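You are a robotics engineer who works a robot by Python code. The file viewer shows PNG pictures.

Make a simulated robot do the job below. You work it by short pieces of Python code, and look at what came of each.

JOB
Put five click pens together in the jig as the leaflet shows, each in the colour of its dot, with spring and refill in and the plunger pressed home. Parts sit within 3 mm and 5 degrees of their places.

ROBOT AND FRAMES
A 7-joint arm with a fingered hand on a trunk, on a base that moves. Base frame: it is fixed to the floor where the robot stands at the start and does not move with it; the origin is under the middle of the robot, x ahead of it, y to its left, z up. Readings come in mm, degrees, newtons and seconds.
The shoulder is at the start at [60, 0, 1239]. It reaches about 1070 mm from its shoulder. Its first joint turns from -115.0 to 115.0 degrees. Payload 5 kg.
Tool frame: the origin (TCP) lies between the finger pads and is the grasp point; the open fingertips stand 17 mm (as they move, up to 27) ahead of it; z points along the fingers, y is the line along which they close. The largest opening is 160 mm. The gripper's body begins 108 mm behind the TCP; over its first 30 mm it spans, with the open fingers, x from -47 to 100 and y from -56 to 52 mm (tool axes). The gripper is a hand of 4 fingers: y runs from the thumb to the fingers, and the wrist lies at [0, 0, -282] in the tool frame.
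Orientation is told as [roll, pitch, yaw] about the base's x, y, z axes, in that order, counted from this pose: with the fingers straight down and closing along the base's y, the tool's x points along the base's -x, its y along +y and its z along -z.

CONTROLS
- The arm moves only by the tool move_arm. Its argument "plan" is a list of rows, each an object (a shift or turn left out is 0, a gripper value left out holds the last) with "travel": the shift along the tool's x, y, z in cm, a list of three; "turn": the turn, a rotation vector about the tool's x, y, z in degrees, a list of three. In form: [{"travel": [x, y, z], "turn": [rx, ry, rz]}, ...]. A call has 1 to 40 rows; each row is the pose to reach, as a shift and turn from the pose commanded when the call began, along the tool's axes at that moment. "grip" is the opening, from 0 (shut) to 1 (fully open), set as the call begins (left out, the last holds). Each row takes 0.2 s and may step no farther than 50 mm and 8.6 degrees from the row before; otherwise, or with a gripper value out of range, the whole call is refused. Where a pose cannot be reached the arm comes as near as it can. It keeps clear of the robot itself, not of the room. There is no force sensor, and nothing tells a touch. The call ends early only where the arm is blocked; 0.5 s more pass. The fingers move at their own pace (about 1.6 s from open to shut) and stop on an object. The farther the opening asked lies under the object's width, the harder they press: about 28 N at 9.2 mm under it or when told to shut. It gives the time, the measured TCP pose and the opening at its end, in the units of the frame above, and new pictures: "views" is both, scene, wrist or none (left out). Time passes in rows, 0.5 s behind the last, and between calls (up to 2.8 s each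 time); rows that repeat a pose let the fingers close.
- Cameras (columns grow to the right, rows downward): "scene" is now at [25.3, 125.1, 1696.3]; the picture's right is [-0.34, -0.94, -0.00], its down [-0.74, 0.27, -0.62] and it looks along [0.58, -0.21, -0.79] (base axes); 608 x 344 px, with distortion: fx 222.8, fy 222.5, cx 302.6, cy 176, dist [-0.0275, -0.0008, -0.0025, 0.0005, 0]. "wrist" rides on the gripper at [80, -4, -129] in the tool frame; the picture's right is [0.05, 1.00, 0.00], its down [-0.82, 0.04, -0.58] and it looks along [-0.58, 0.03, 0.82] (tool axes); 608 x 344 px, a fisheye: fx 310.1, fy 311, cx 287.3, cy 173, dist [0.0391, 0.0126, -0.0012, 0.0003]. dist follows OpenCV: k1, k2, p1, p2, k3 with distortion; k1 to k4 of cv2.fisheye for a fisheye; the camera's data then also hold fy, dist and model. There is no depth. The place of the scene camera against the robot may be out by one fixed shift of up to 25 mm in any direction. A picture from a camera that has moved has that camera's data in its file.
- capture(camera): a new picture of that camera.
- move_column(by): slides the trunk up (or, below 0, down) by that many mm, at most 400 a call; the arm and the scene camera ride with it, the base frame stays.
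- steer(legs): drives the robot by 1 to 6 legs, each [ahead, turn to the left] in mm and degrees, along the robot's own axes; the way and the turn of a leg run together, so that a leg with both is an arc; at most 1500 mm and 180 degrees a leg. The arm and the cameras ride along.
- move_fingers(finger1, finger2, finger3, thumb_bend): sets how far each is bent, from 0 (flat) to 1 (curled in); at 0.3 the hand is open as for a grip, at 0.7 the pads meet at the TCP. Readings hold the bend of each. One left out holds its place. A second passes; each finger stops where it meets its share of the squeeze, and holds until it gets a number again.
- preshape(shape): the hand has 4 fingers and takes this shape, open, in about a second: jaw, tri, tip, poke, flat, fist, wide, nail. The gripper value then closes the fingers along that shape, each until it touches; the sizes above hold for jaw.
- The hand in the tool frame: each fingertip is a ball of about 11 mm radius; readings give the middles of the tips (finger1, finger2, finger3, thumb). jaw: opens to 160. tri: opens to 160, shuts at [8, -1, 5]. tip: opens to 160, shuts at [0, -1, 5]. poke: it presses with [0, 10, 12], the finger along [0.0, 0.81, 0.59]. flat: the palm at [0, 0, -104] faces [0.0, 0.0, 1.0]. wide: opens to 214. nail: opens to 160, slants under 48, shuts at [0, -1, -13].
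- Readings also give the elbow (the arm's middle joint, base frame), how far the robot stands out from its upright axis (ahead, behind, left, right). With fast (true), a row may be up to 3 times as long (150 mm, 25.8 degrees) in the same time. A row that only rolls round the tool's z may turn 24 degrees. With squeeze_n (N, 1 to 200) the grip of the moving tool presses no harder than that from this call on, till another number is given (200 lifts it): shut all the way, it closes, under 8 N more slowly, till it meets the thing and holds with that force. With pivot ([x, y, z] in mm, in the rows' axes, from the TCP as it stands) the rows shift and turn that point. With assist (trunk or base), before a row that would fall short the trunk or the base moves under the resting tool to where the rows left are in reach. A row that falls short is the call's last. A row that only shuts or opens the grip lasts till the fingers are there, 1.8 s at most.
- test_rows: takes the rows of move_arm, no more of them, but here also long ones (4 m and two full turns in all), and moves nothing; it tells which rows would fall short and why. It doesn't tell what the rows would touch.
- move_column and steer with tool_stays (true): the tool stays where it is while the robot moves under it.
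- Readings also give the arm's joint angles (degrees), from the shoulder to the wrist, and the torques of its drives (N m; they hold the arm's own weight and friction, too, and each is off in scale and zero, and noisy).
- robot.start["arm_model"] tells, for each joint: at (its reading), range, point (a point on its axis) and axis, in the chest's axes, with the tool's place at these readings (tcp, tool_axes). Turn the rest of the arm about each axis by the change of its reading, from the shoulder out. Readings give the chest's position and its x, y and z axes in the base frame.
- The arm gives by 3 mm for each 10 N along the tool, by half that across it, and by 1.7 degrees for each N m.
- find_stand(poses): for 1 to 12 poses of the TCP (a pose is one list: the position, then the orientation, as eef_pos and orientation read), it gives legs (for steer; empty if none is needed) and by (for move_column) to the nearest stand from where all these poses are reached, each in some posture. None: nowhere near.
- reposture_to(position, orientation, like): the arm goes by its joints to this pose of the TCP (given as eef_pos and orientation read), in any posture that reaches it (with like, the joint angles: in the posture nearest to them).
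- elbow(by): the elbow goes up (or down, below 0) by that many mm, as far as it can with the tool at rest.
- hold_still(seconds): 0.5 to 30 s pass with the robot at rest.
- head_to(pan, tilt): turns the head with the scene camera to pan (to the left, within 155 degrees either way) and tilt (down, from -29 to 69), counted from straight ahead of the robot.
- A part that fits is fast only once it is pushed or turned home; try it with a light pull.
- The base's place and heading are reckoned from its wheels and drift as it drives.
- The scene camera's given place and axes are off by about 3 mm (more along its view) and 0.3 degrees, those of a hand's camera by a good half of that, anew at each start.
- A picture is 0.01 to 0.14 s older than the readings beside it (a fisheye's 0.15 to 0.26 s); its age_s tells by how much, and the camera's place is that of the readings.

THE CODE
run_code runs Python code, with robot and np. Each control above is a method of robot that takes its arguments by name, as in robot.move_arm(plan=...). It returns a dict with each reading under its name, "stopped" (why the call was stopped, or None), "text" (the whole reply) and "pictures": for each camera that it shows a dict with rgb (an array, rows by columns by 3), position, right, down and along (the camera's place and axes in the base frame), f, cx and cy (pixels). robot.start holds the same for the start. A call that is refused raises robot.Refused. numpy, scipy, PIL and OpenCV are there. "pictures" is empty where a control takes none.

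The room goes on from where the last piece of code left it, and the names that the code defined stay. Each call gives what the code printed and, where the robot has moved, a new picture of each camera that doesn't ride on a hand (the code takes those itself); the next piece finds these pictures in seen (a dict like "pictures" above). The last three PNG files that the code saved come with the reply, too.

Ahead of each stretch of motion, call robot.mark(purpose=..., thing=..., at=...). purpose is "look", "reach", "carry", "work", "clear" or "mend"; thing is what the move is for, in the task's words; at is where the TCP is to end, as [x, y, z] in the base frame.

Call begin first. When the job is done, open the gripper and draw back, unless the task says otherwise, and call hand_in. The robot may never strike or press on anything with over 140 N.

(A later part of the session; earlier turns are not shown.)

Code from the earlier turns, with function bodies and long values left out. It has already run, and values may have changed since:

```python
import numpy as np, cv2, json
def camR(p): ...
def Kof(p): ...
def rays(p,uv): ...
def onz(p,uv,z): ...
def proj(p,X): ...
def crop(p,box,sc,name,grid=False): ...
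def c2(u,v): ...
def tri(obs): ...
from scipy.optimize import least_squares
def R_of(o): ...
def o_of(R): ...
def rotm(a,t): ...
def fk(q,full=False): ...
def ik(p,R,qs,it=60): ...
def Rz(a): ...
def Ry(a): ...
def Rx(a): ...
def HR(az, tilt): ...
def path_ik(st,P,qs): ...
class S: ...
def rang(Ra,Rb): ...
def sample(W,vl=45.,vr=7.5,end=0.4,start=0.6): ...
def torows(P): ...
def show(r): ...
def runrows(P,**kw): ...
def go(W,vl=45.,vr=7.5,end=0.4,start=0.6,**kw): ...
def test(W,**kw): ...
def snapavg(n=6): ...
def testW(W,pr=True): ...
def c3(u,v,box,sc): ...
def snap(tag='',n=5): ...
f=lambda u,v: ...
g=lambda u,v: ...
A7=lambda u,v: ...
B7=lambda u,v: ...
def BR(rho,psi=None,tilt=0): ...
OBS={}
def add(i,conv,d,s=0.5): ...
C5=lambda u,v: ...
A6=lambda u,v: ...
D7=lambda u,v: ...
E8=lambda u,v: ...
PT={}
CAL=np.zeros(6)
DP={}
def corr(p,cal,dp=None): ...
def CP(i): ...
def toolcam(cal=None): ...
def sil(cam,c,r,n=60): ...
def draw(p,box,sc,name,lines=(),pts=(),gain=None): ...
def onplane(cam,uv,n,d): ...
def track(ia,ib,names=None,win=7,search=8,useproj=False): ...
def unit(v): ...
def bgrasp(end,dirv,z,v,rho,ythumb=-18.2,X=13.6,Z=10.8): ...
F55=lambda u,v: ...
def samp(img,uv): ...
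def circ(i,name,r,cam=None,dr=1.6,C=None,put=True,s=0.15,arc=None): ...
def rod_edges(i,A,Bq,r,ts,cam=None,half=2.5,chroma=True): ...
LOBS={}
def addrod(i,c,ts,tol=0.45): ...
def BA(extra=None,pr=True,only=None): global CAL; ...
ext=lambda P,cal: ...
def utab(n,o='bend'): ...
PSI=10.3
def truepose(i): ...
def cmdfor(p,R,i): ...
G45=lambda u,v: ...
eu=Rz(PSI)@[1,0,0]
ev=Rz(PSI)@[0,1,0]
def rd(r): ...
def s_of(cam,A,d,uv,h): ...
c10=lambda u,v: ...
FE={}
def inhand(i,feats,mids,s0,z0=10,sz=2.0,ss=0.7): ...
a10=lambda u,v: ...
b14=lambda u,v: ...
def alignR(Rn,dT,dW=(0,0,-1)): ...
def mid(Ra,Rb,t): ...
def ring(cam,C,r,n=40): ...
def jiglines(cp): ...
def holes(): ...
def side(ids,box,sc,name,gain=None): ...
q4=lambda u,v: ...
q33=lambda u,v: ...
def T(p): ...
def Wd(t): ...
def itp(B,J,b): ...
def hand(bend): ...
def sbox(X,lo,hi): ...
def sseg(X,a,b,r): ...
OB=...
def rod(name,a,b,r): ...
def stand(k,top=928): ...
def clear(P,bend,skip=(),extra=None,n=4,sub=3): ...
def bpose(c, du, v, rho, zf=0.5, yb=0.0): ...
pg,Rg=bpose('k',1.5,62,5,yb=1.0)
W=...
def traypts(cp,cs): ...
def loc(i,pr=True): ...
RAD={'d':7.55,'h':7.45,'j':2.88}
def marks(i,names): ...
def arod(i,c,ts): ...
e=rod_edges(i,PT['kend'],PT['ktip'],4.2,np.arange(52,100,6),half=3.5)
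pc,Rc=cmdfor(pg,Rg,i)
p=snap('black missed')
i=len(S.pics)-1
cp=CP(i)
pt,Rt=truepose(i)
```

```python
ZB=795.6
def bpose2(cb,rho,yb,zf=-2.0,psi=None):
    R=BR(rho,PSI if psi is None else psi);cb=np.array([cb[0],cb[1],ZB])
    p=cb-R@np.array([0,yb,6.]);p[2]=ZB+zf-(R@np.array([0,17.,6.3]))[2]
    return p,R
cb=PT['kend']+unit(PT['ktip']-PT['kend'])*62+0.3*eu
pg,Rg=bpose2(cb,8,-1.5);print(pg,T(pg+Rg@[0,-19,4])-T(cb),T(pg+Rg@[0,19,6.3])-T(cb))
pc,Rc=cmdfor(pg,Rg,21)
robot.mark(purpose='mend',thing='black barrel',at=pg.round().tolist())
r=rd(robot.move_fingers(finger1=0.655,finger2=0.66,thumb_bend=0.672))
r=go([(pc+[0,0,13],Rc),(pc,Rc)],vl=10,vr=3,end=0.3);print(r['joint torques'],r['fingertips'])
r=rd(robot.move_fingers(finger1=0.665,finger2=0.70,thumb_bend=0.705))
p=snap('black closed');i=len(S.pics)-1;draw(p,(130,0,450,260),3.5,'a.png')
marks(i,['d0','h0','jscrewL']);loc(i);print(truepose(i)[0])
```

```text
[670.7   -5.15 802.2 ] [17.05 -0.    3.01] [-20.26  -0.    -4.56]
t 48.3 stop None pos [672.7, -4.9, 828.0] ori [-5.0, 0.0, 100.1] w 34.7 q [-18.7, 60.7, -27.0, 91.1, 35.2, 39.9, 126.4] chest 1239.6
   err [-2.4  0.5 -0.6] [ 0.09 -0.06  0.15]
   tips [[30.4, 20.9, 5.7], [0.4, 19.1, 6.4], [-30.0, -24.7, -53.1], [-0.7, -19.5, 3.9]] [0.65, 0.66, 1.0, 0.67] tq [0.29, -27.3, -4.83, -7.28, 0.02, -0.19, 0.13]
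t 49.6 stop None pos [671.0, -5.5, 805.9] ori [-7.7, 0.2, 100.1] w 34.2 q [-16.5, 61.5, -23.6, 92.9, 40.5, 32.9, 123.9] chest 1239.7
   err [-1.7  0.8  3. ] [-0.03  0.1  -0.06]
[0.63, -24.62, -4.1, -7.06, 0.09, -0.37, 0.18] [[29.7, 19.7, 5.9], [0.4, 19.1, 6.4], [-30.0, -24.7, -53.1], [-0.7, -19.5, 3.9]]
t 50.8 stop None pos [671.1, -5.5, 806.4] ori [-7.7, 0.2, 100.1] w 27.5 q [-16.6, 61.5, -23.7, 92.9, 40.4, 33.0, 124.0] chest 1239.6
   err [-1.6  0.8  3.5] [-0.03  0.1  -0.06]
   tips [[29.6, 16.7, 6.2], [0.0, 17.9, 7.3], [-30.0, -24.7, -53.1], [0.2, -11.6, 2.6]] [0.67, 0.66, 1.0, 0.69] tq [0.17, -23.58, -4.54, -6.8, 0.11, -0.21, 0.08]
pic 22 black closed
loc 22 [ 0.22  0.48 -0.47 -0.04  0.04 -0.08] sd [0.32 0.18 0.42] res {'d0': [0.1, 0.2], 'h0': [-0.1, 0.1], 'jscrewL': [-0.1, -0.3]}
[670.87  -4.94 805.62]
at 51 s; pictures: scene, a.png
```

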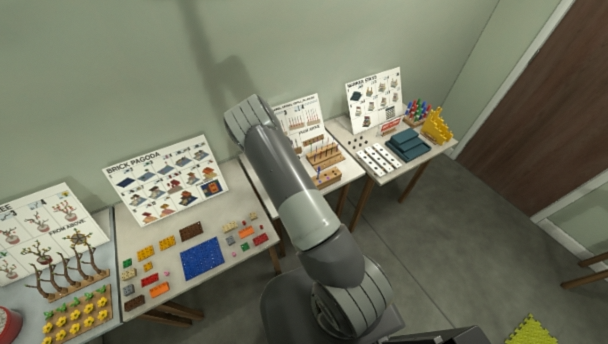

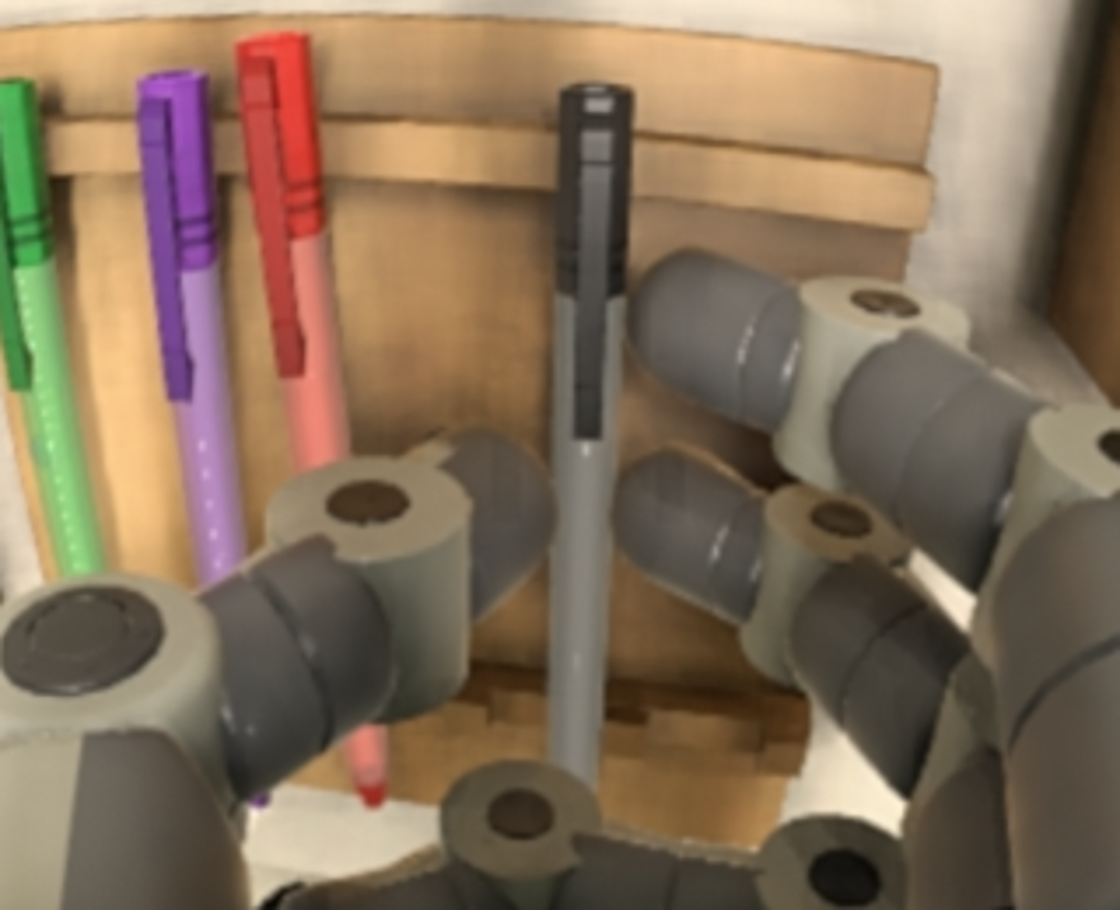

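```python
robot.mark(purpose='carry',thing='black barrel',at=(pg+[0,0,26]).round().tolist())
r=rd(runrows([(S.p+[0,0,z],S.R) for z in (2.5,4.5,6,9,15,22,26,27)]))
p=snap('black lifted');draw(p,(230,0,370,250),5,'b.png')
```

```text
t 52.8 stop None pos [671.6, -4.9, 828.3] ori [-7.7, 0.1, 100.1] w 28.3 q [-17.5, 58.8, -25.0, 94.3, 39.1, 34.8, 124.1] chest 1239.6
   err [-1.1  1.4 -1.6] [ 0.07  0.11 -0.06]
t 52.8 stop None pos [671.6, -4.9, 828.3] ori [-7.7, 0.1, 100.1] w 28.3 q [-17.5, 58.8, -25.0, 94.3, 39.1, 34.8, 124.1] chest 1239.6
   err [-1.1  1.4 -1.6] [ 0.07  0.11 -0.06]
   tips [[30.1, 16.8, 8.0], [0.0, 18.7, 7.2], [-30.0, -24.7, -53.1], [0.5, -13.5, 3.7]] [0.66, 0.66, 1.0, 0.69] tq [1.2, -26.95, -4.78, -8.5, 0.21, -0.19, 0.09]
pic 23 black lifted
at 53 s; pictures: scene, b.png
```

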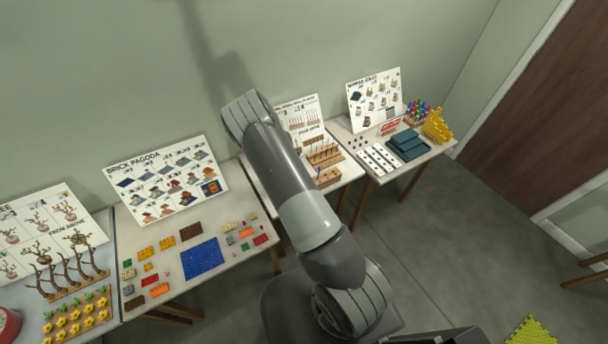

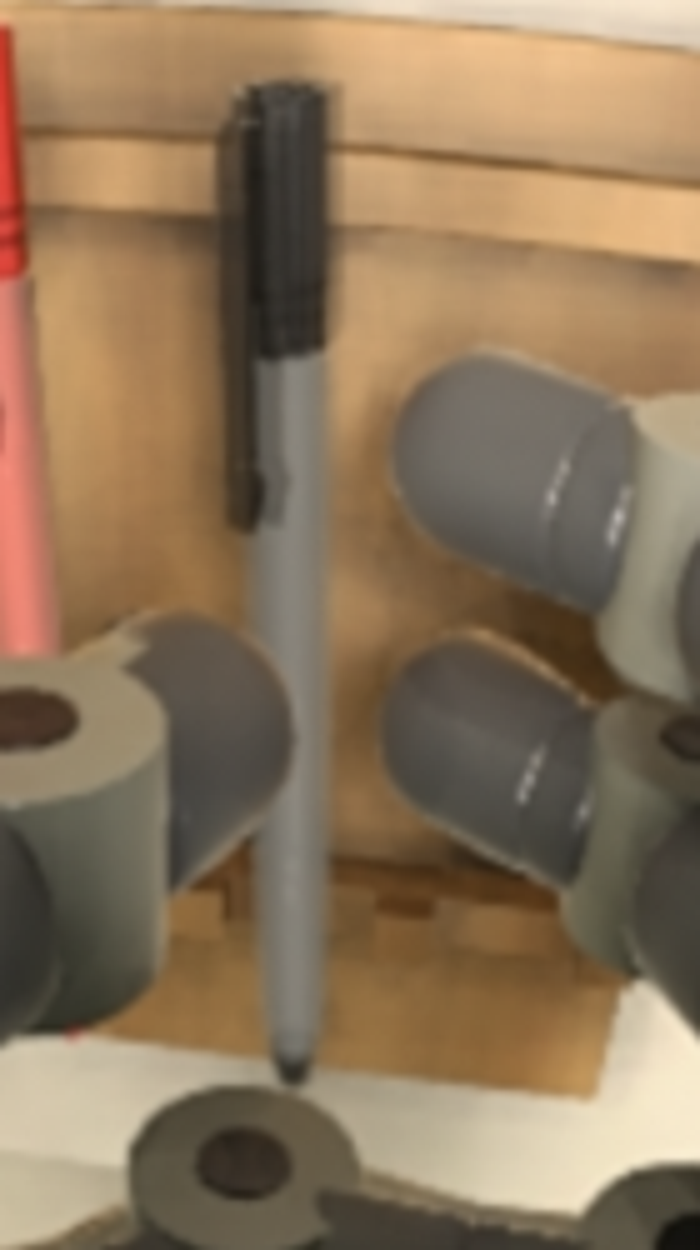

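```python
r=rd(robot.hold_still(seconds=0.5))
p=snap('black missed 2');i=len(S.pics)-1
marks(i,['d0','h0','jscrewL'])
for c in 'gp':arod(i,c,np.arange(52,68 if c!='g' else 90,3))
loc(i);cp=CP(i)
draw(p,(100,0,450,260),4.3,'w.png',pts=traypts(cp,'krpg'))
pt,Rt=truepose(i);print(pt,pt-S.p)
```

```text
t 53.3 stop None pos [671.6, -5.0, 828.3] ori [-7.7, 0.1, 100.1] w 28.3 q [-17.5, 58.8, -25.0, 94.3, 39.1, 34.8, 124.1] chest 1239.6
   err [-1.1  1.3 -1.6] [ 0.07  0.11 -0.06]
   tips [[30.1, 16.8, 8.0], [0.0, 18.7, 7.2], [-30.0, -24.7, -53.1], [0.5, -13.5, 3.7]] [0.66, 0.66, 1.0, 0.69] tq [0.91, -26.74, -5.03, -7.41, 0.08, -0.17, 0.02]
pic 24 black missed 2
loc 24 [-0.08  1.53  0.13  0.01  0.01  0.01] sd [0.16 0.16 0.18] res {'d0': [0.0, 0.0], 'h0': [-0.1, -0.2], 'jscrewL': [0.0, 0.2]}
[671.37  -5.14 829.55] [-1.29  1.18 -0.3 ]
at 53 s; pictures: scene, w.png
```

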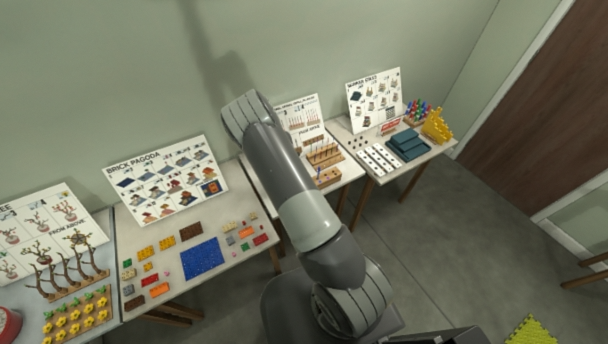

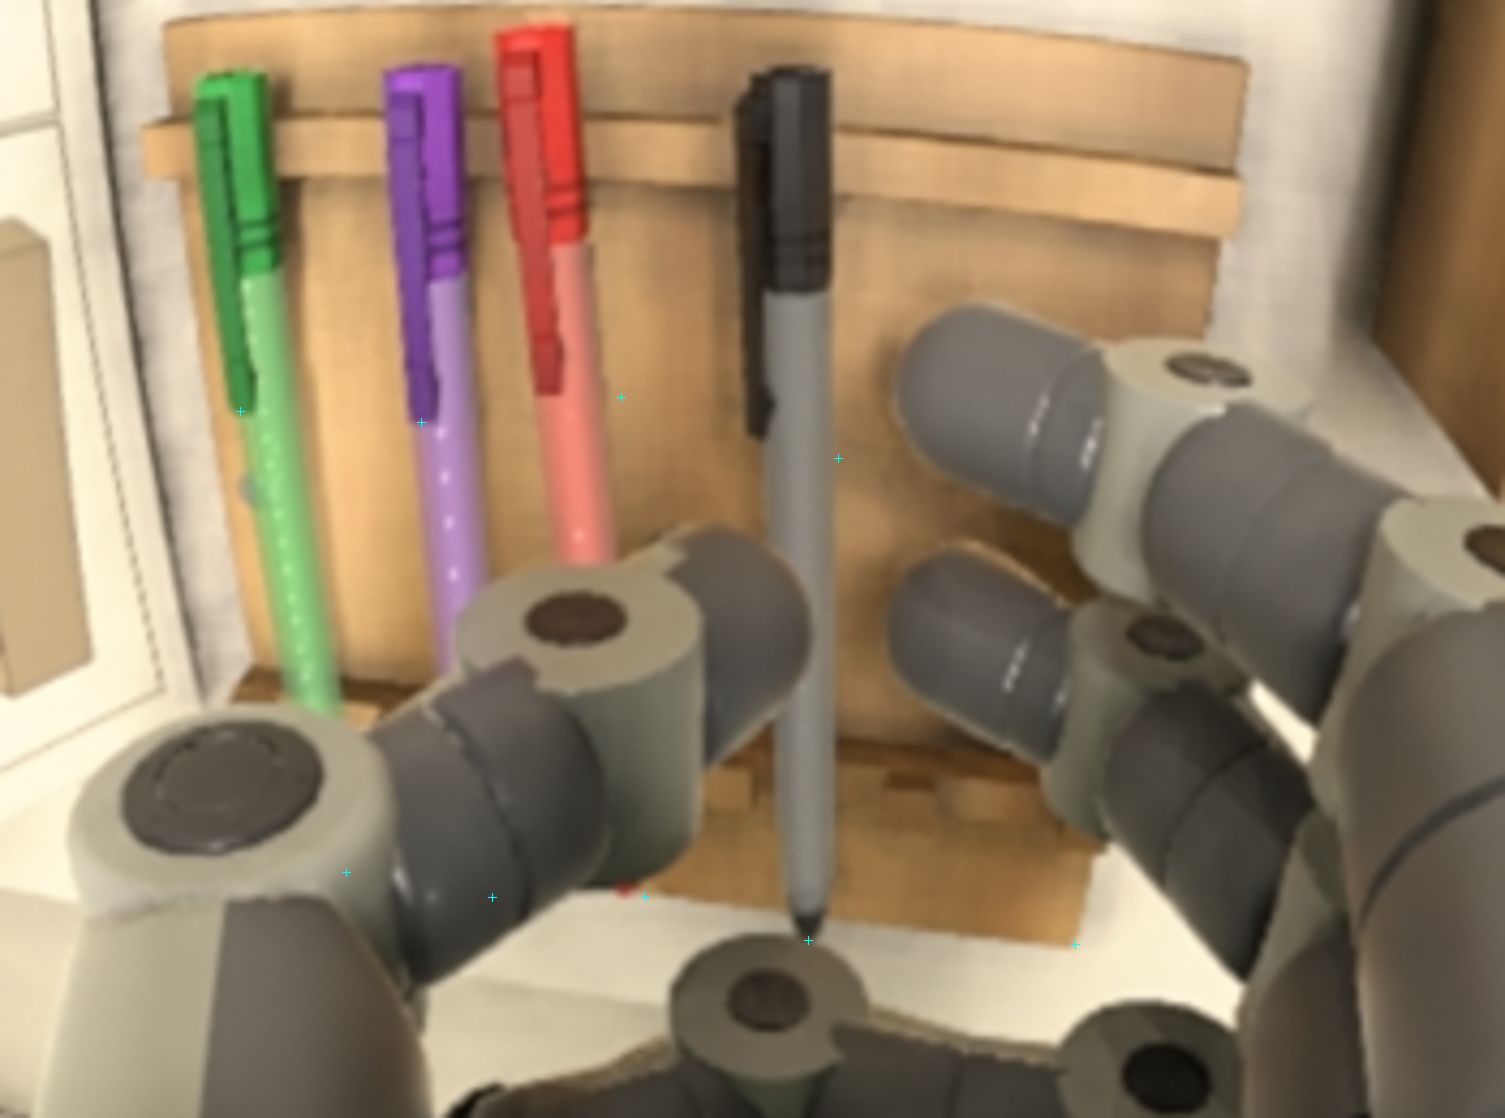

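```python
q43=lambda u,v:c3(u,v,(100,0),4.3)
def relie(c,i,uv_end,uv_tip,ts=np.r_[np.arange(50,62,3),np.arange(95,116,4)]):
    cp=CP(i);z=798.0
    A=onz(cp,[uv_end],z)[0];Bq=onz(cp,[uv_tip],z-0.3)[0];print(c,T(A),T(Bq),np.linalg.norm(Bq-A));return A,Bq
kA,kB=relie('k',24,q43(795,70),q43(808,938));rA,rB=relie('r',24,q43(538,26),q43(626,896))
def bpose3(A,Bq,v,rho,yb,zf=797.6,yf=19.3):
    d=unit((Bq-A)*[1,1,0]);psi=np.degrees(np.arctan2(-d[0],d[1]));R=BR(rho,psi);cb=A+d*v
    p=cb-R@np.array([0,yb,6.]);p[2]=zf-(R@np.array([0,yf,6.4]))[2]
    print('psi',psi,'thumb',T(p+R@[0,-16,4])-T(cb),'finger',T(p+R@[0,yf,6.4])-T(cb));return p,R
pg,Rg=bpose3(kA,kB,64,2,1.3)
pc,Rc=cmdfor(pg,Rg,24)
robot.mark(purpose='mend',thing='black barrel',at=pg.round().tolist())
r=rd(robot.move_fingers(finger1=0.65,finger2=0.66,thumb_bend=0.685))
r=go([(pc+[0,0,13],Rc),(pc,Rc)],vl=10,vr=3,end=0.3);print(r['joint torques'],r['fingertips'])
r=rd(robot.move_fingers(finger2=0.705,thumb_bend=0.73))
p=snap('black closed');i=len(S.pics)-1;draw(p,(130,0,450,260),3.5,'a.png')
marks(i,['d0','h0','jscrewL']);loc(i);print(truepose(i)[0],pg)
```

```text
k [ 669.92 -186.62  798.  ] [661.52 -50.35 797.7 ] 136.52582970793893
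r [ 701.63 -190.98  798.  ] [692.9  -54.36 797.7 ] 136.90386606069592
psi 13.829492398814736 thumb [17.19  1.06  3.23] finger [-17.94  -1.11  -0.4 ]
t 54.1 stop None pos [671.6, -5.0, 828.2] ori [-7.7, 0.1, 100.1] w 32.8 q [-17.5, 58.8, -25.0, 94.3, 39.1, 34.7, 124.1] chest 1239.6
   err [-1.1  1.3 -1.7] [ 0.07  0.11 -0.06]
   tips [[30.2, 20.4, 5.8], [0.3, 18.1, 5.5], [-30.0, -24.7, -53.1], [0.1, -17.7, 4.3]] [0.65, 0.66, 1.0, 0.68] tq [0.13, -26.48, -4.86, -7.08, 0.04, -0.22, 0.06]
t 55.4 stop None pos [679.4, -0.8, 804.1] ori [-1.7, 0.1, 104.1] w 33.5 q [-18.7, 65.4, -27.7, 85.0, 31.3, 44.9, 125.4] chest 1239.6
   err [-0.1  1.8 -0.9] [-0.06  0.39  0.24]
[0.47, -28.72, -6.34, -6.36, 0.02, -0.1, 0.15] [[30.2, 20.4, 5.8], [0.3, 18.1, 5.5], [-30.0, -24.7, -53.1], [0.1, -17.7, 4.3]]
t 56.6 stop None pos [677.4, -2.4, 805.8] ori [-1.7, 0.1, 104.1] w 27.0 q [-18.8, 65.3, -27.7, 85.1, 31.3, 44.9, 125.4] chest 1239.7
   err [-2.1  0.2  0.8] [-0.06  0.39  0.24]
   tips [[30.1, 21.0, 5.8], [0.3, 19.6, 7.5], [-30.0, -24.7, -53.1], [0.0, -8.1, 1.3]] [0.65, 0.65, 1.0, 0.71] tq [1.32, -26.61, -5.61, -6.73, -0.24, -0.1, 0.19]
pic 25 black closed
loc 25 [-1.25  0.77 -0.92  0.03 -0.02 -0.05] sd [0.47 0.18 0.46] res {'d0': [-0.0, 0.1], 'h0': [-0.2, -0.0], 'jscrewL': [0.2, -0.1]}
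[677.92  -1.11 805.39] [678.26  -1.42 804.67]
at 57 s; pictures: scene, a.png
```

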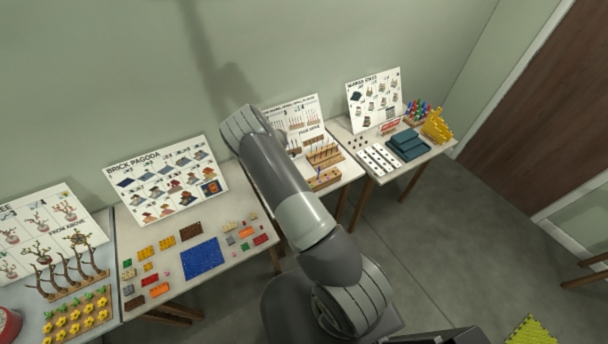

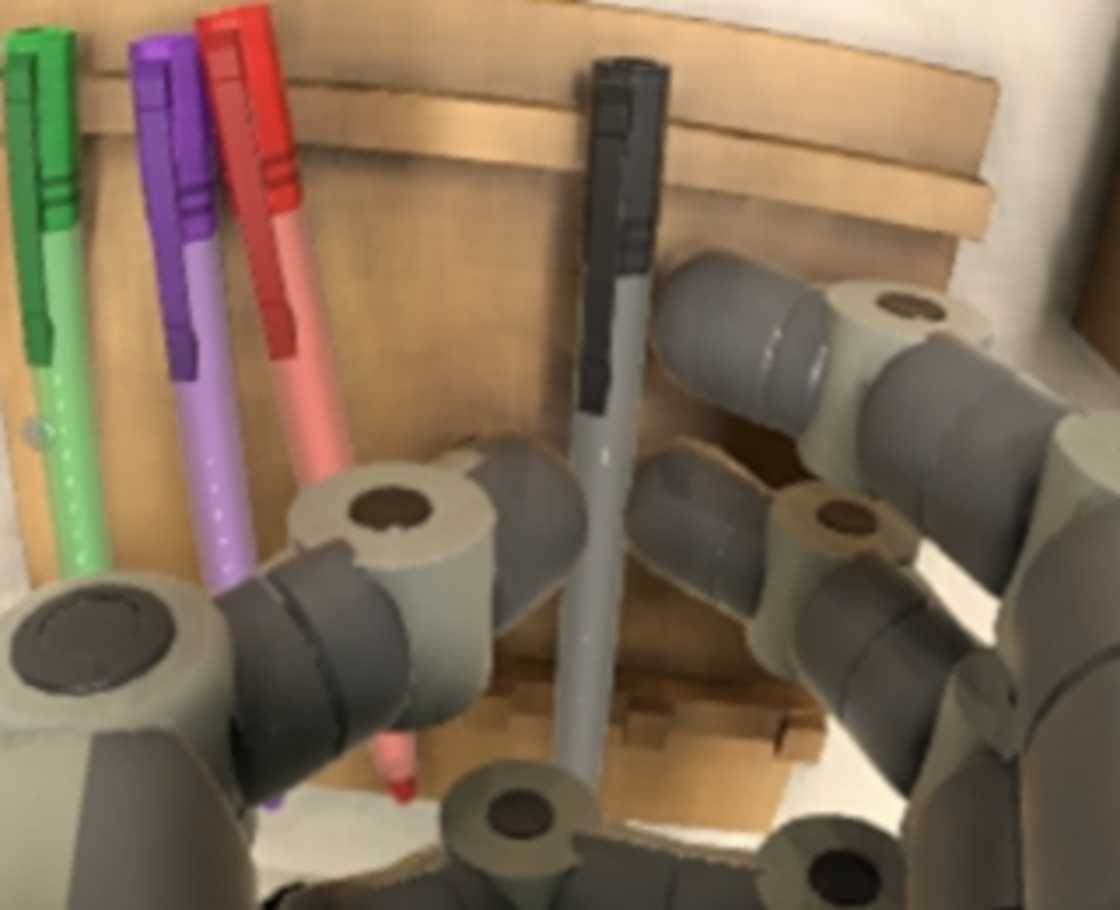

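```python
robot.mark(purpose='carry',thing='black barrel',at=(pg+[0,0,14]).round().tolist())
r=rd(runrows([(S.p+[0,0,z],S.R) for z in (2,4,7,11,13.5,14)]))
p=snap('black lifted');draw(p,(230,0,370,250),5,'b.png')
```

```text
t 58.1 stop None pos [677.2, -2.7, 817.4] ori [-1.7, 0.1, 104.1] w 26.1 q [-19.1, 63.9, -28.2, 86.0, 30.7, 45.6, 125.2] chest 1239.6
   err [-2.3 -0.1 -1.6] [-0.06  0.39  0.24]
t 58.1 stop None pos [677.2, -2.7, 817.4] ori [-1.7, 0.1, 104.1] w 26.1 q [-19.1, 63.9, -28.2, 86.0, 30.7, 45.6, 125.2] chest 1239.6
   err [-2.3 -0.1 -1.6] [-0.06  0.39  0.24]
   tips [[30.1, 21.0, 5.8], [-0.3, 19.8, 9.5], [-30.0, -24.7, -53.1], [-0.1, -6.9, 2.9]] [0.65, 0.64, 1.0, 0.7] tq [0.16, -28.31, -6.07, -7.55, 0.02, -0.2, 0.1]
pic 26 black lifted
at 58 s; pictures: scene, b.png
```

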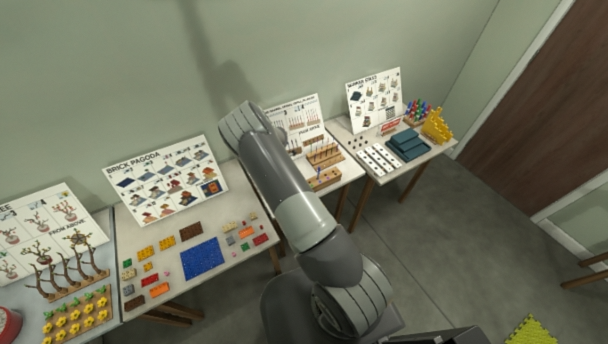

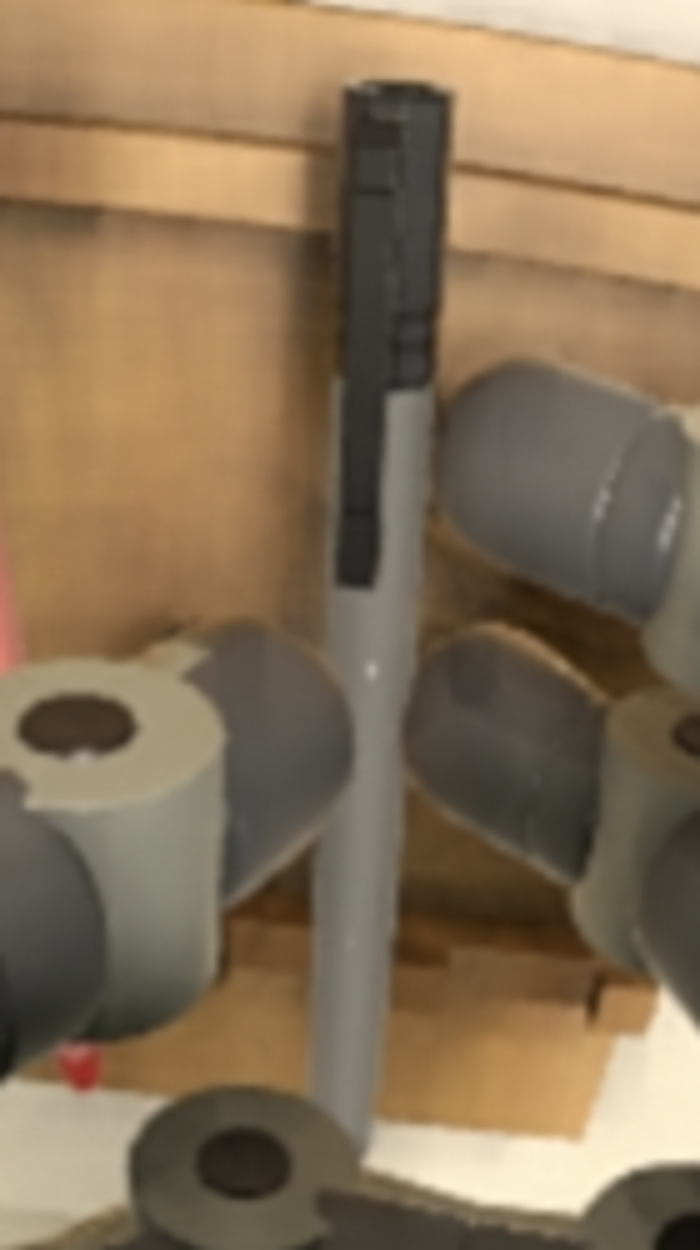

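```python
p=snap('black lifted rest');i=len(S.pics)-1
draw(p,(275,10,345,125),10,'a.png',gain=0.6);draw(p,(270,170,330,245),14,'b.png');draw(S.pics[18],(280,10,350,125),10,'c.png',gain=0.6)
```

```text
pic 27 black lifted rest
at 58 s; pictures: a.png, b.png, c.png
```

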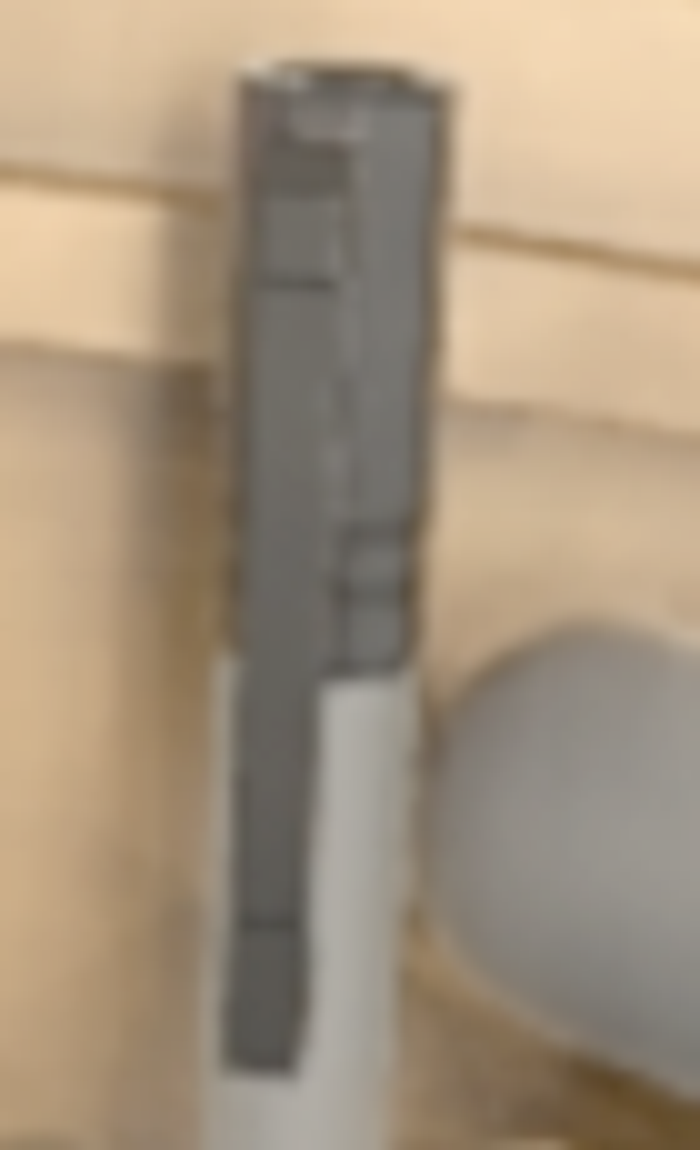

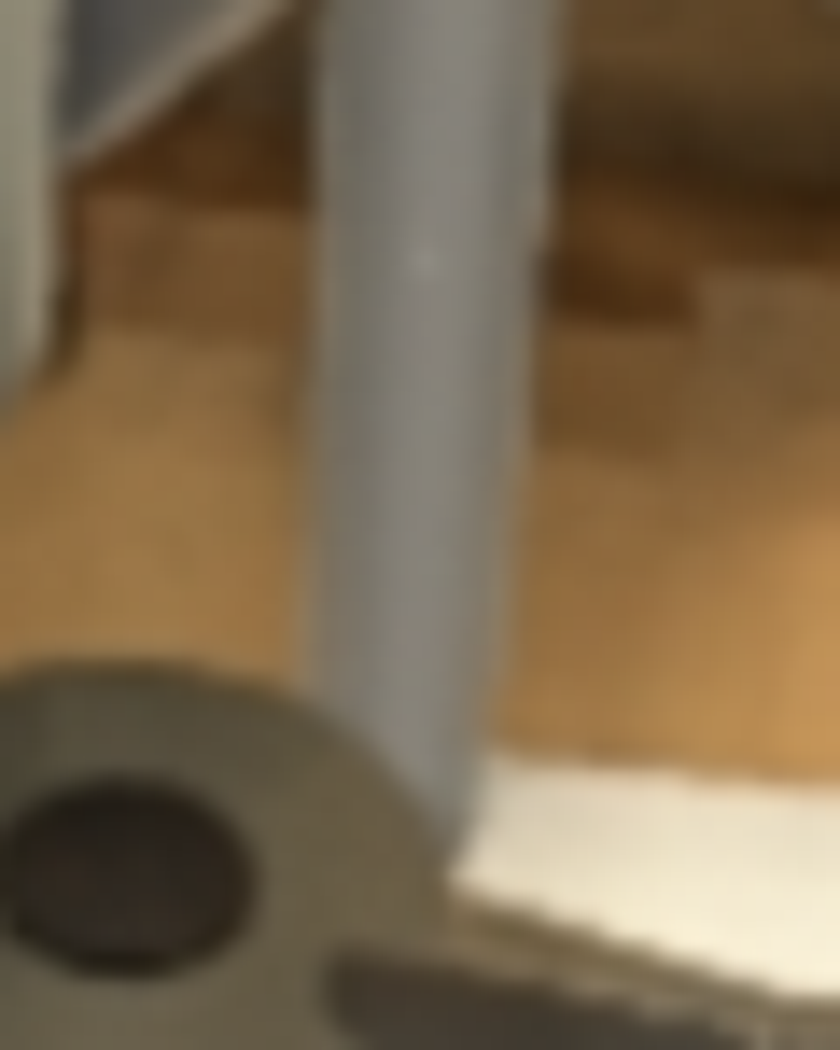

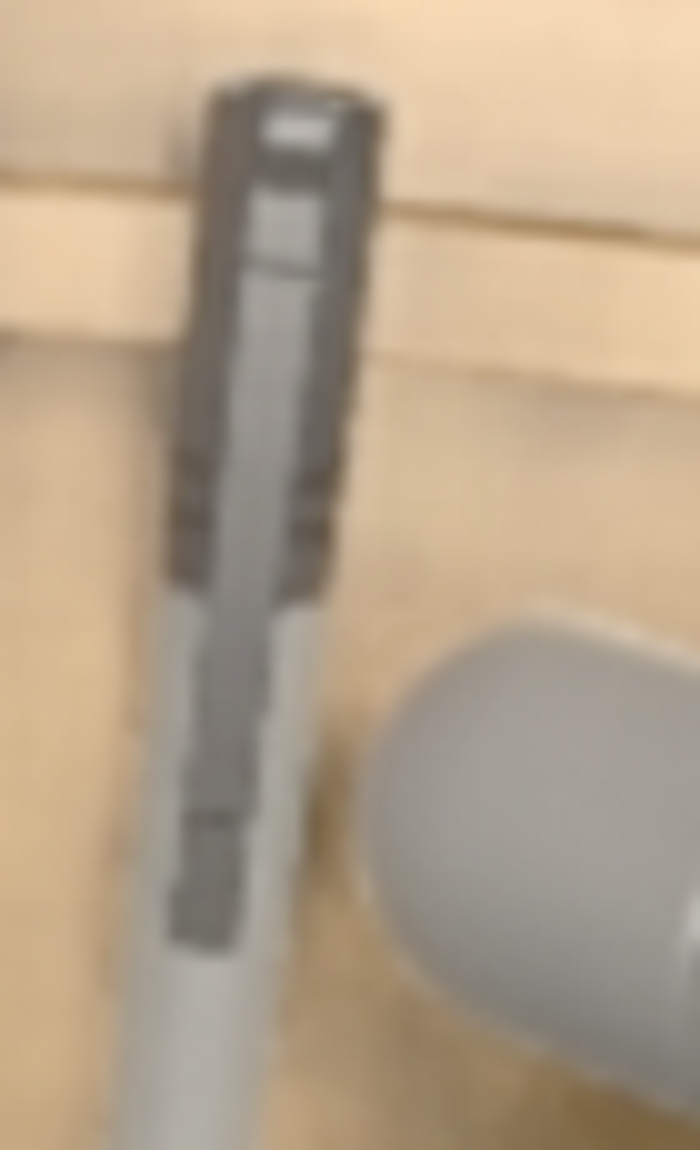

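```python
ZB=798.0
cp=CP(6);A=PT['bend'].copy();A[2]=ZB;d=unit((PT['btip']-PT['bend'])*[1,1,0])
c10=lambda u,v:c3(u,v,(270,0),10)
for n,uv,h in [('lineA',c10(420,113),6.8),('ring2',c10(478,380),4.5),('col',c10(465,459),4.2),('clipline',c10(375,660),6.5),('clip',c10(365,799),6.5),('tip',c3(757,760,(230,130),11),0.5)]:
    FE[n]=(s_of(cp,A,d,uv,h),h)
print({k:round(v[0],1) for k,v in FE.items()})
A,d=inhand(12,{'lineA':a10(400,149),'ring2':a10(320,480),'col':a10(330,571),'clipline':a10(425,826),'clip':a10(430,992),'tip':b14(420,660)},[a10(354,30),a10(372,440),a10(381,620),a10(400,1090),b14(392,20),b14(404,430),b14(415,620)],75.7)
FE['cone']=(s_of(toolcam(),A,d,b14(470,490),0),0);FE['top']=(0.0,0.0);print(FE['cone']);LB=FE['tip'][0]
a10=lambda u,v:c3(u,v,(275,10),10);b14=lambda u,v:c3(u,v,(270,170),14)
A,d=inhand(27,{'top':a10(347,76),'lineA':a10(298,284),'ring2':a10(370,595),'col':a10(360,677),'clipline':a10(272,922),'clip':a10(262,1075),'cone':b14(455,835)},[a10(346,130),a10(326,520),a10(316,670),a10(297,1120),b14(443,20),b14(424,400),b14(408,640)],64.3,z0=8.5,sz=1.0,ss=1.0)
tipT=A+d*LB;print(tipT,d)
for n in ('liek','lier'): OB.pop(n,None)
rod('lier',T(rA)+[5,0,0],T(rB),4.6)
def partsph(A,d,L,r,n=20): return np.array([[*(A+d*s),r] for s in np.linspace(r,L-r,n)])
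def plan_place(k,az=10.3,h=14):
    Rp=alignR(HR(az,90),d);ph=PT['H%d'%k]+[0,0,h]-Rp@tipT;off=np.array([-2.6,0,0.3]);pc=ph-off
    return ph,pc,Rp
ph,pc,Rp=plan_place(4)
W=[(S.p+[0,0,60],mid(S.R,Rp,0.04)),((635,-90,990),mid(S.R,Rp,0.5)),(pc+[-4,35,75],mid(S.R,Rp,0.93)),(pc,Rp)]
P=sample(W,vl=35,vr=7,end=0.15);clear(P[1:],S.last['bend'],extra=partsph(A,d,LB,4.5),n=6);testW(W+[(pc-[0,0,62],Rp)])
```

```text
{'lineA': np.float64(8.2), 'ring2': np.float64(22.8), 'col': np.float64(27.2), 'clipline': np.float64(38.0), 'clip': np.float64(46.0), 'tip': np.float64(136.4)}
y0,z0,s0 [ 3.12  7.45 75.1 ] yaw,pitch [5.86 2.18] sd [0.09 0.63 0.28] [0.1  0.41] res [-1.3 -0.9  0.6 -0.3 -0.3  1.1 -0.4 -0.4 -0.1 -0.1  0.1 -0.1  0.2 -0.1  0.4 -0.4]
(np.float64(125.85408539122646), 0)
y0,z0,s0 [ 6.69  8.78 64.23] yaw,pitch [ 1.68 -1.1 ] sd [0.09 0.48 0.21] [0.12 0.35] res [ 0.3 -0.1 -0.3  0.2 -0.8 -0.7  1.6 -0.6  0.5 -0.1 -0.4  0.   0.7 -0.4  0.4 -0.3 -0. ]
[-72.14   8.81   7.39] [-1.    0.03 -0.02]
21 rows; nearest: [(-5.2, 'bar2', 'part', 14), (13.7, 'jig', 'part', 20), (25.4, 'lier', 'thtip', 0), (35.4, 'tray', 'f2tip', 0), (35.9, 'liep', 'thtip', 0), (38.3, 'table', 'f2tip', 0)]
every row is in reach
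at 58 s; pictures: scene
```

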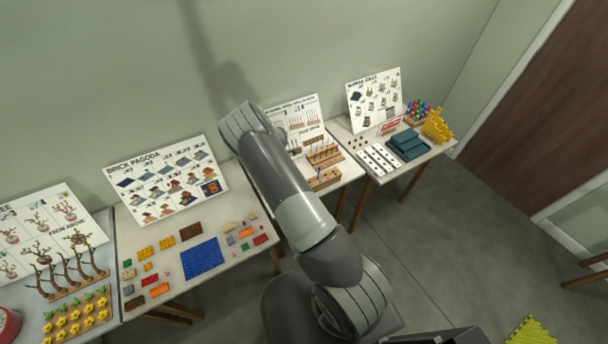

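```python
W=[(S.p+[-3,0,60],mid(S.R,Rp,0.05)),((600,-75,960),mid(S.R,Rp,0.52)),(pc-46*eu+75*ev+[0,0,32],mid(S.R,Rp,0.9)),(pc-14*eu+10*ev+[0,0,12],Rp),(pc,Rp)]
P=sample(W,vl=35,vr=7,end=0.15);clear(P[1:],S.last['bend'],extra=partsph(A,d,LB,4.5),n=4)
C_,N_=hand(S.last['bend'])
def mind(P,bend,skip=(),extra=None):
    C,N=hand(bend)
    if extra is not None: C=np.vstack([C,extra])
    return min(min((fn(T(p+S.off+C[:,:3]@R.T))-C[:,3]).min() for k,fn in OB.items() if k not in skip) for p,R in P)
assert mind(P[1:],S.last['bend'],extra=partsph(A,d,LB,4.5))>10
robot.mark(purpose='carry',thing='black barrel',at=(ph-[0,0,60]).round().tolist())
r=runrows(P)
r=rd(robot.hold_still(seconds=0.5))
p=snap('black over hole');i=len(S.pics)-1;cp=CP(i);tc=toolcam()
draw(p,(0,0,608,344),2.6,'w.png',jiglines(cp),pts=[(proj(cp,PT[n]),'cyan') for n in PT if n.startswith(('rf','pl','rs','ra','js'))]+[(proj(tc,[A+d*s for s in (0,27.2,60,100,125.8,136.4)]),'yellow')])
pt,Rt=truepose(i);print('tip world',T(pt+Rt@tipT-PT['H4']))
```

```text
20 rows; nearest: [(13.7, 'jig', 'part', 19), (26.6, 'lier', 'thtip', 0), (31.5, 'bar2', 'f2tip', 12), (36.0, 'tray', 'f2tip', 0)]
t 62.7 stop None pos [615.4, -262.3, 922.0] ori [-117.3, 88.0, 73.3] w 26.1 q [34.3, 74.9, -13.8, 106.9, -2.4, -127.3, 144.9] chest 1237.8
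   err [-3.   0.4 -0.7] [0.06 0.2  0.3 ]
t 63.2 stop None pos [615.2, -262.0, 922.2] ori [-114.8, 88.1, 75.7] w 26.1 q [34.2, 74.8, -13.9, 107.1, -2.4, -127.2, 144.8] chest 1237.8
   err [-3.2  0.7 -0.5] [-0.01  0.31  0.2 ]
   tips [[30.1, 21.0, 5.8], [0.3, 16.3, 6.9], [-30.0, -24.7, -53.1], [0.6, -6.2, 0.6]] [0.65, 0.67, 1.0, 0.73] tq [-0.2, -25.26, -2.0, -2.27, 0.21, -1.11, 0.02]
pic 28 black over hole
tip world [-0.78  0.38 14.13]
at 63 s; pictures: scene, w.png
```

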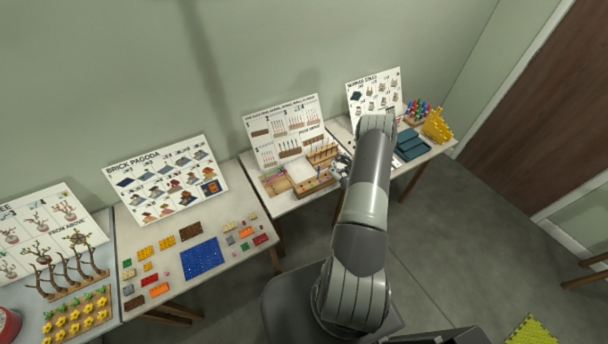

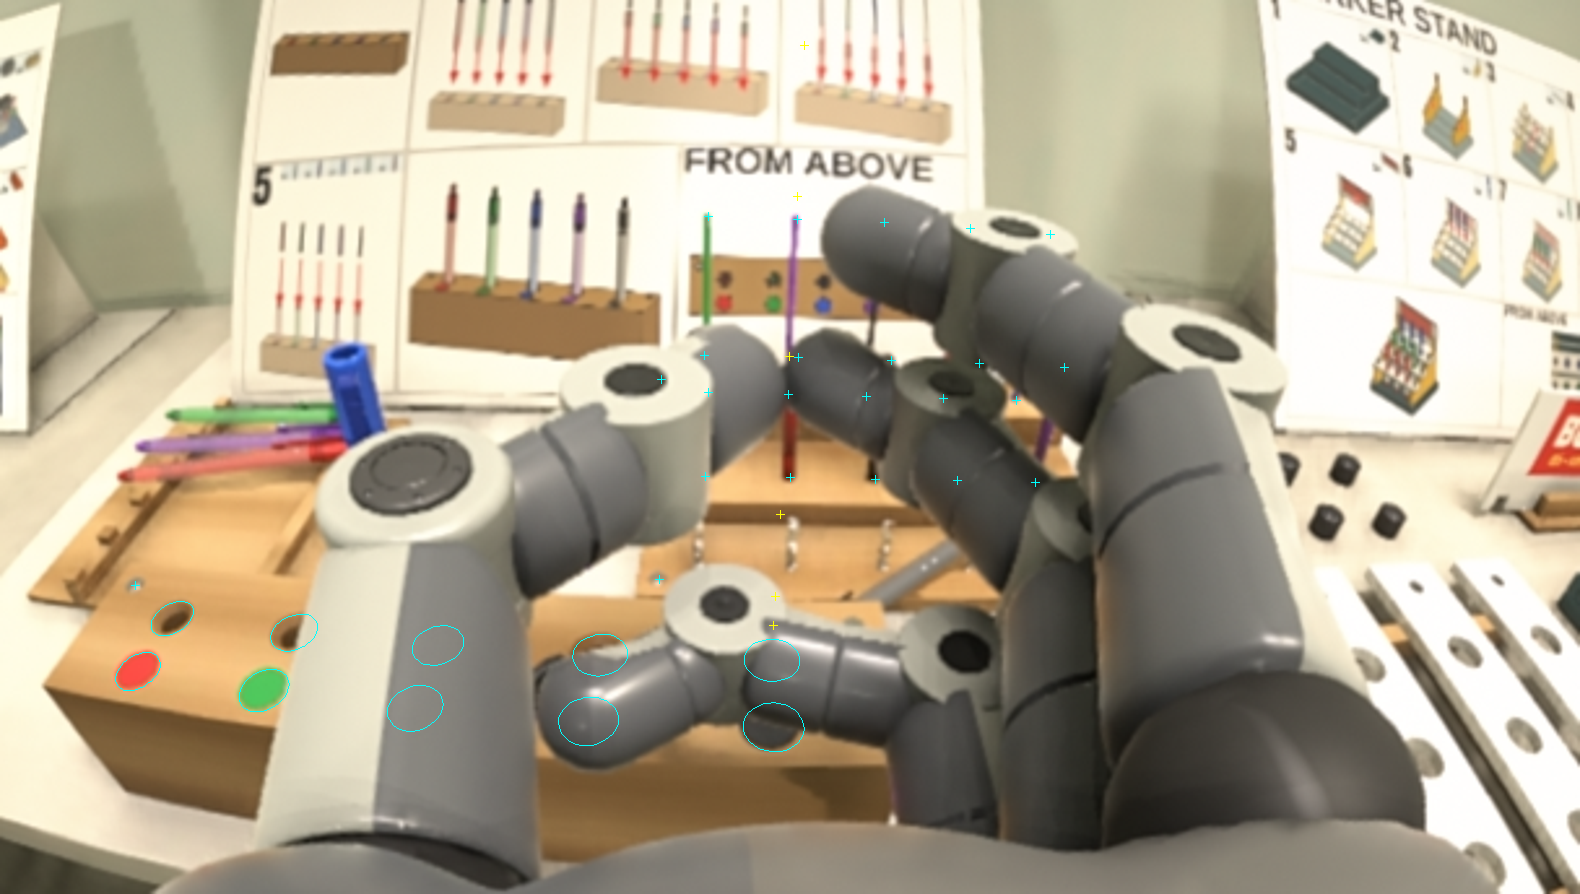

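```python
draw(S.pics[28],(230,180,400,250),9,'a.png')
sc=robot.capture(camera='scene')['pictures']['scene'];crop(sc,(270,125,370,205),12,'b.png')
cp=CP(28)
print(T(onz(cp,[f(955,548),f(875,597),f(848,597)],792)))
print(T(onz(cp,[f(698,563),f(792,567),f(884,570),f(970,570)],787.5)))
```

```text
[[ 664.59 -453.28  792.  ]
 [ 636.84 -416.95  792.  ]
 [ 636.8  -406.8   792.  ]]
[[ 658.97 -350.27  787.5 ]
 [ 657.68 -387.12  787.5 ]
 [ 656.42 -423.48  787.5 ]
 [ 656.39 -458.74  787.5 ]]
at 63 s; pictures: a.png, b.png
```

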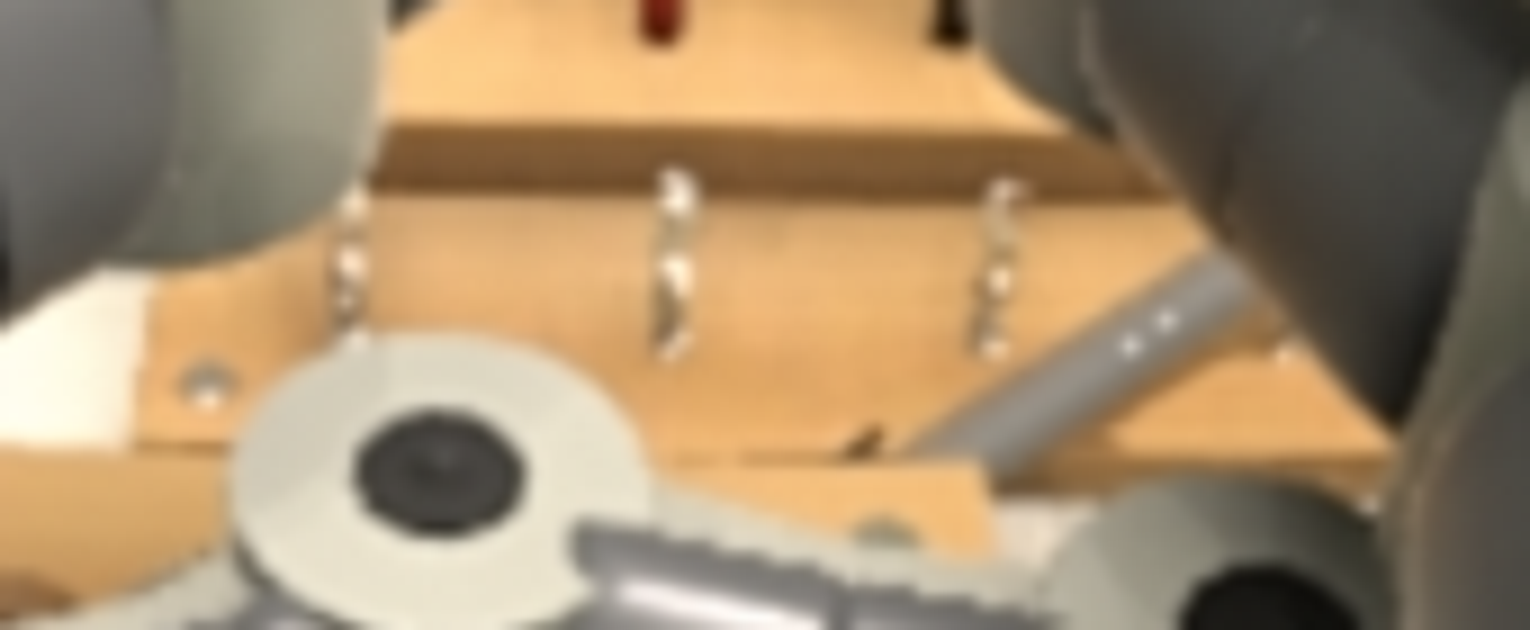

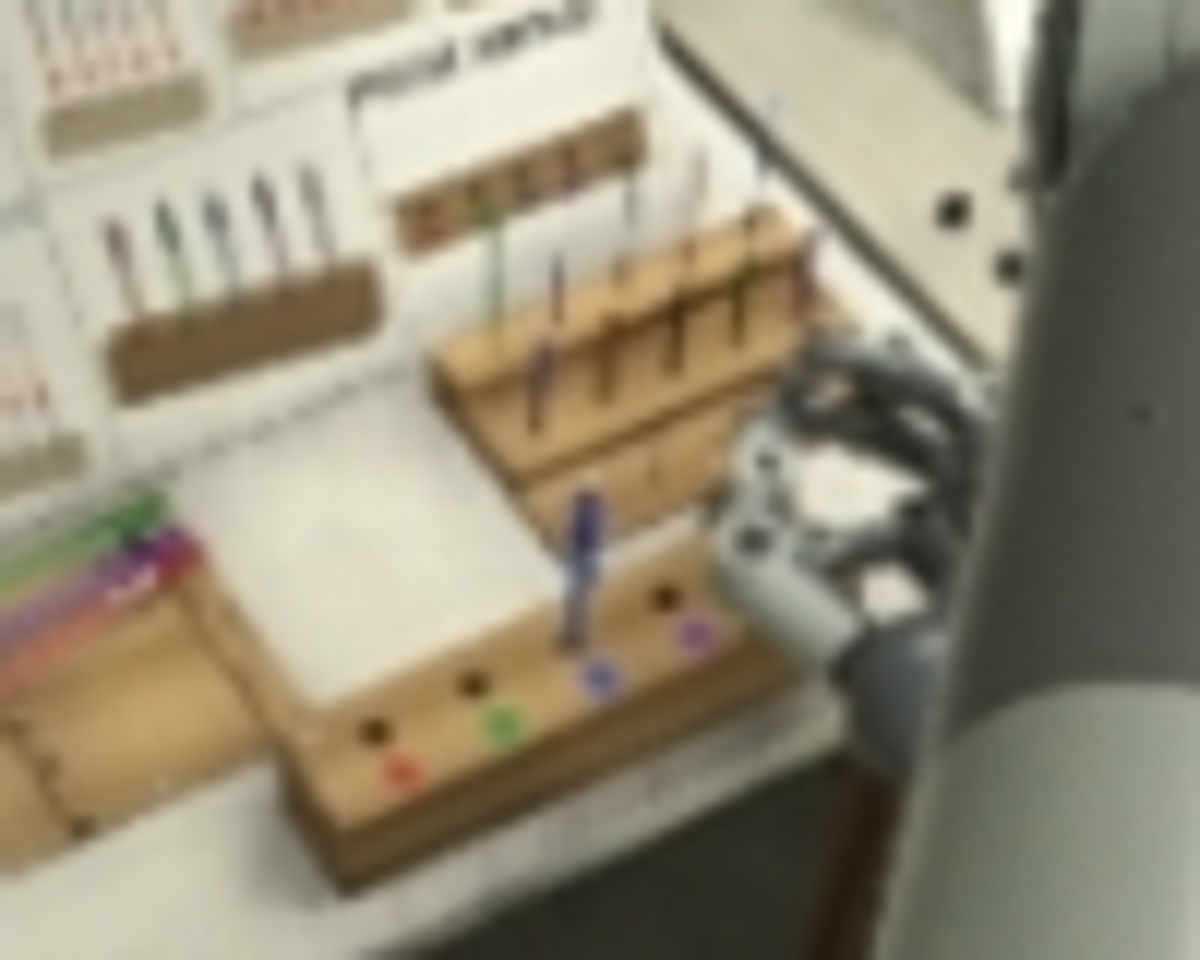

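```python
pL=Wd([645,-425,895]);RL=HR(PSI-5,35)
W=[(Wd([590,-395,935]),HR(PSI,65)),(pL,RL)]
P=sample(W,vl=20,vr=6,end=0.15);clear(P,[.3,.3,.3,.3]);testW(W)
robot.mark(purpose='mend',thing='dropped black barrel',at=pL.round().tolist())
r=runrows(P,grip=0.6)
r=rd(robot.hold_still(seconds=0.5))
p=snap('look dropped');i=len(S.pics)-1;cp=CP(i)
draw(p,(0,0,608,344),2.6,'w.png',jiglines(cp),pts=[(proj(cp,PT[n]),'cyan') for n in PT if n.startswith(('rf','pl','rs','ra','js'))])
draw(p,(170,40,410,240),6,'a.png')
```

```text
12 rows; nearest: [(-12.2, 'bar2', 'thtip', 0), (46.6, 'pl0', 'thtip', 11), (53.0, 'pl4', 'f1tip', 11), (55.9, 'jig', 'f3mid', 0)]
every row is in reach
t 66.0 stop None pos [709.6, -301.6, 895.3] ori [-0.1, 35.1, -174.9] w 95.2 q [6.6, 61.3, -36.6, 93.4, -64.7, -51.6, 172.5] chest 1239.5
   err [-1.   1.2  0.3] [ 0.09 -0.09 -0.14]
t 66.5 stop None pos [709.5, -301.8, 895.7] ori [-0.1, 35.1, -174.9] w 95.2 q [6.5, 61.3, -36.6, 93.4, -64.6, -51.6, 172.5] chest 1239.6
   err [-1.1  1.   0.7] [ 0.09 -0.09 -0.14]
   tips [[30.4, 57.5, 5.9], [-0.3, 57.6, 6.4], [-29.5, 58.2, 6.7], [-0.3, -61.4, 4.9]] [0.46, 0.46, 0.46, 0.47] tq [0.67, -27.11, -7.46, -7.66, 0.82, -0.21, 0.06]
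pic 29 look dropped
at 66 s; pictures: scene, w.png, a.png
```

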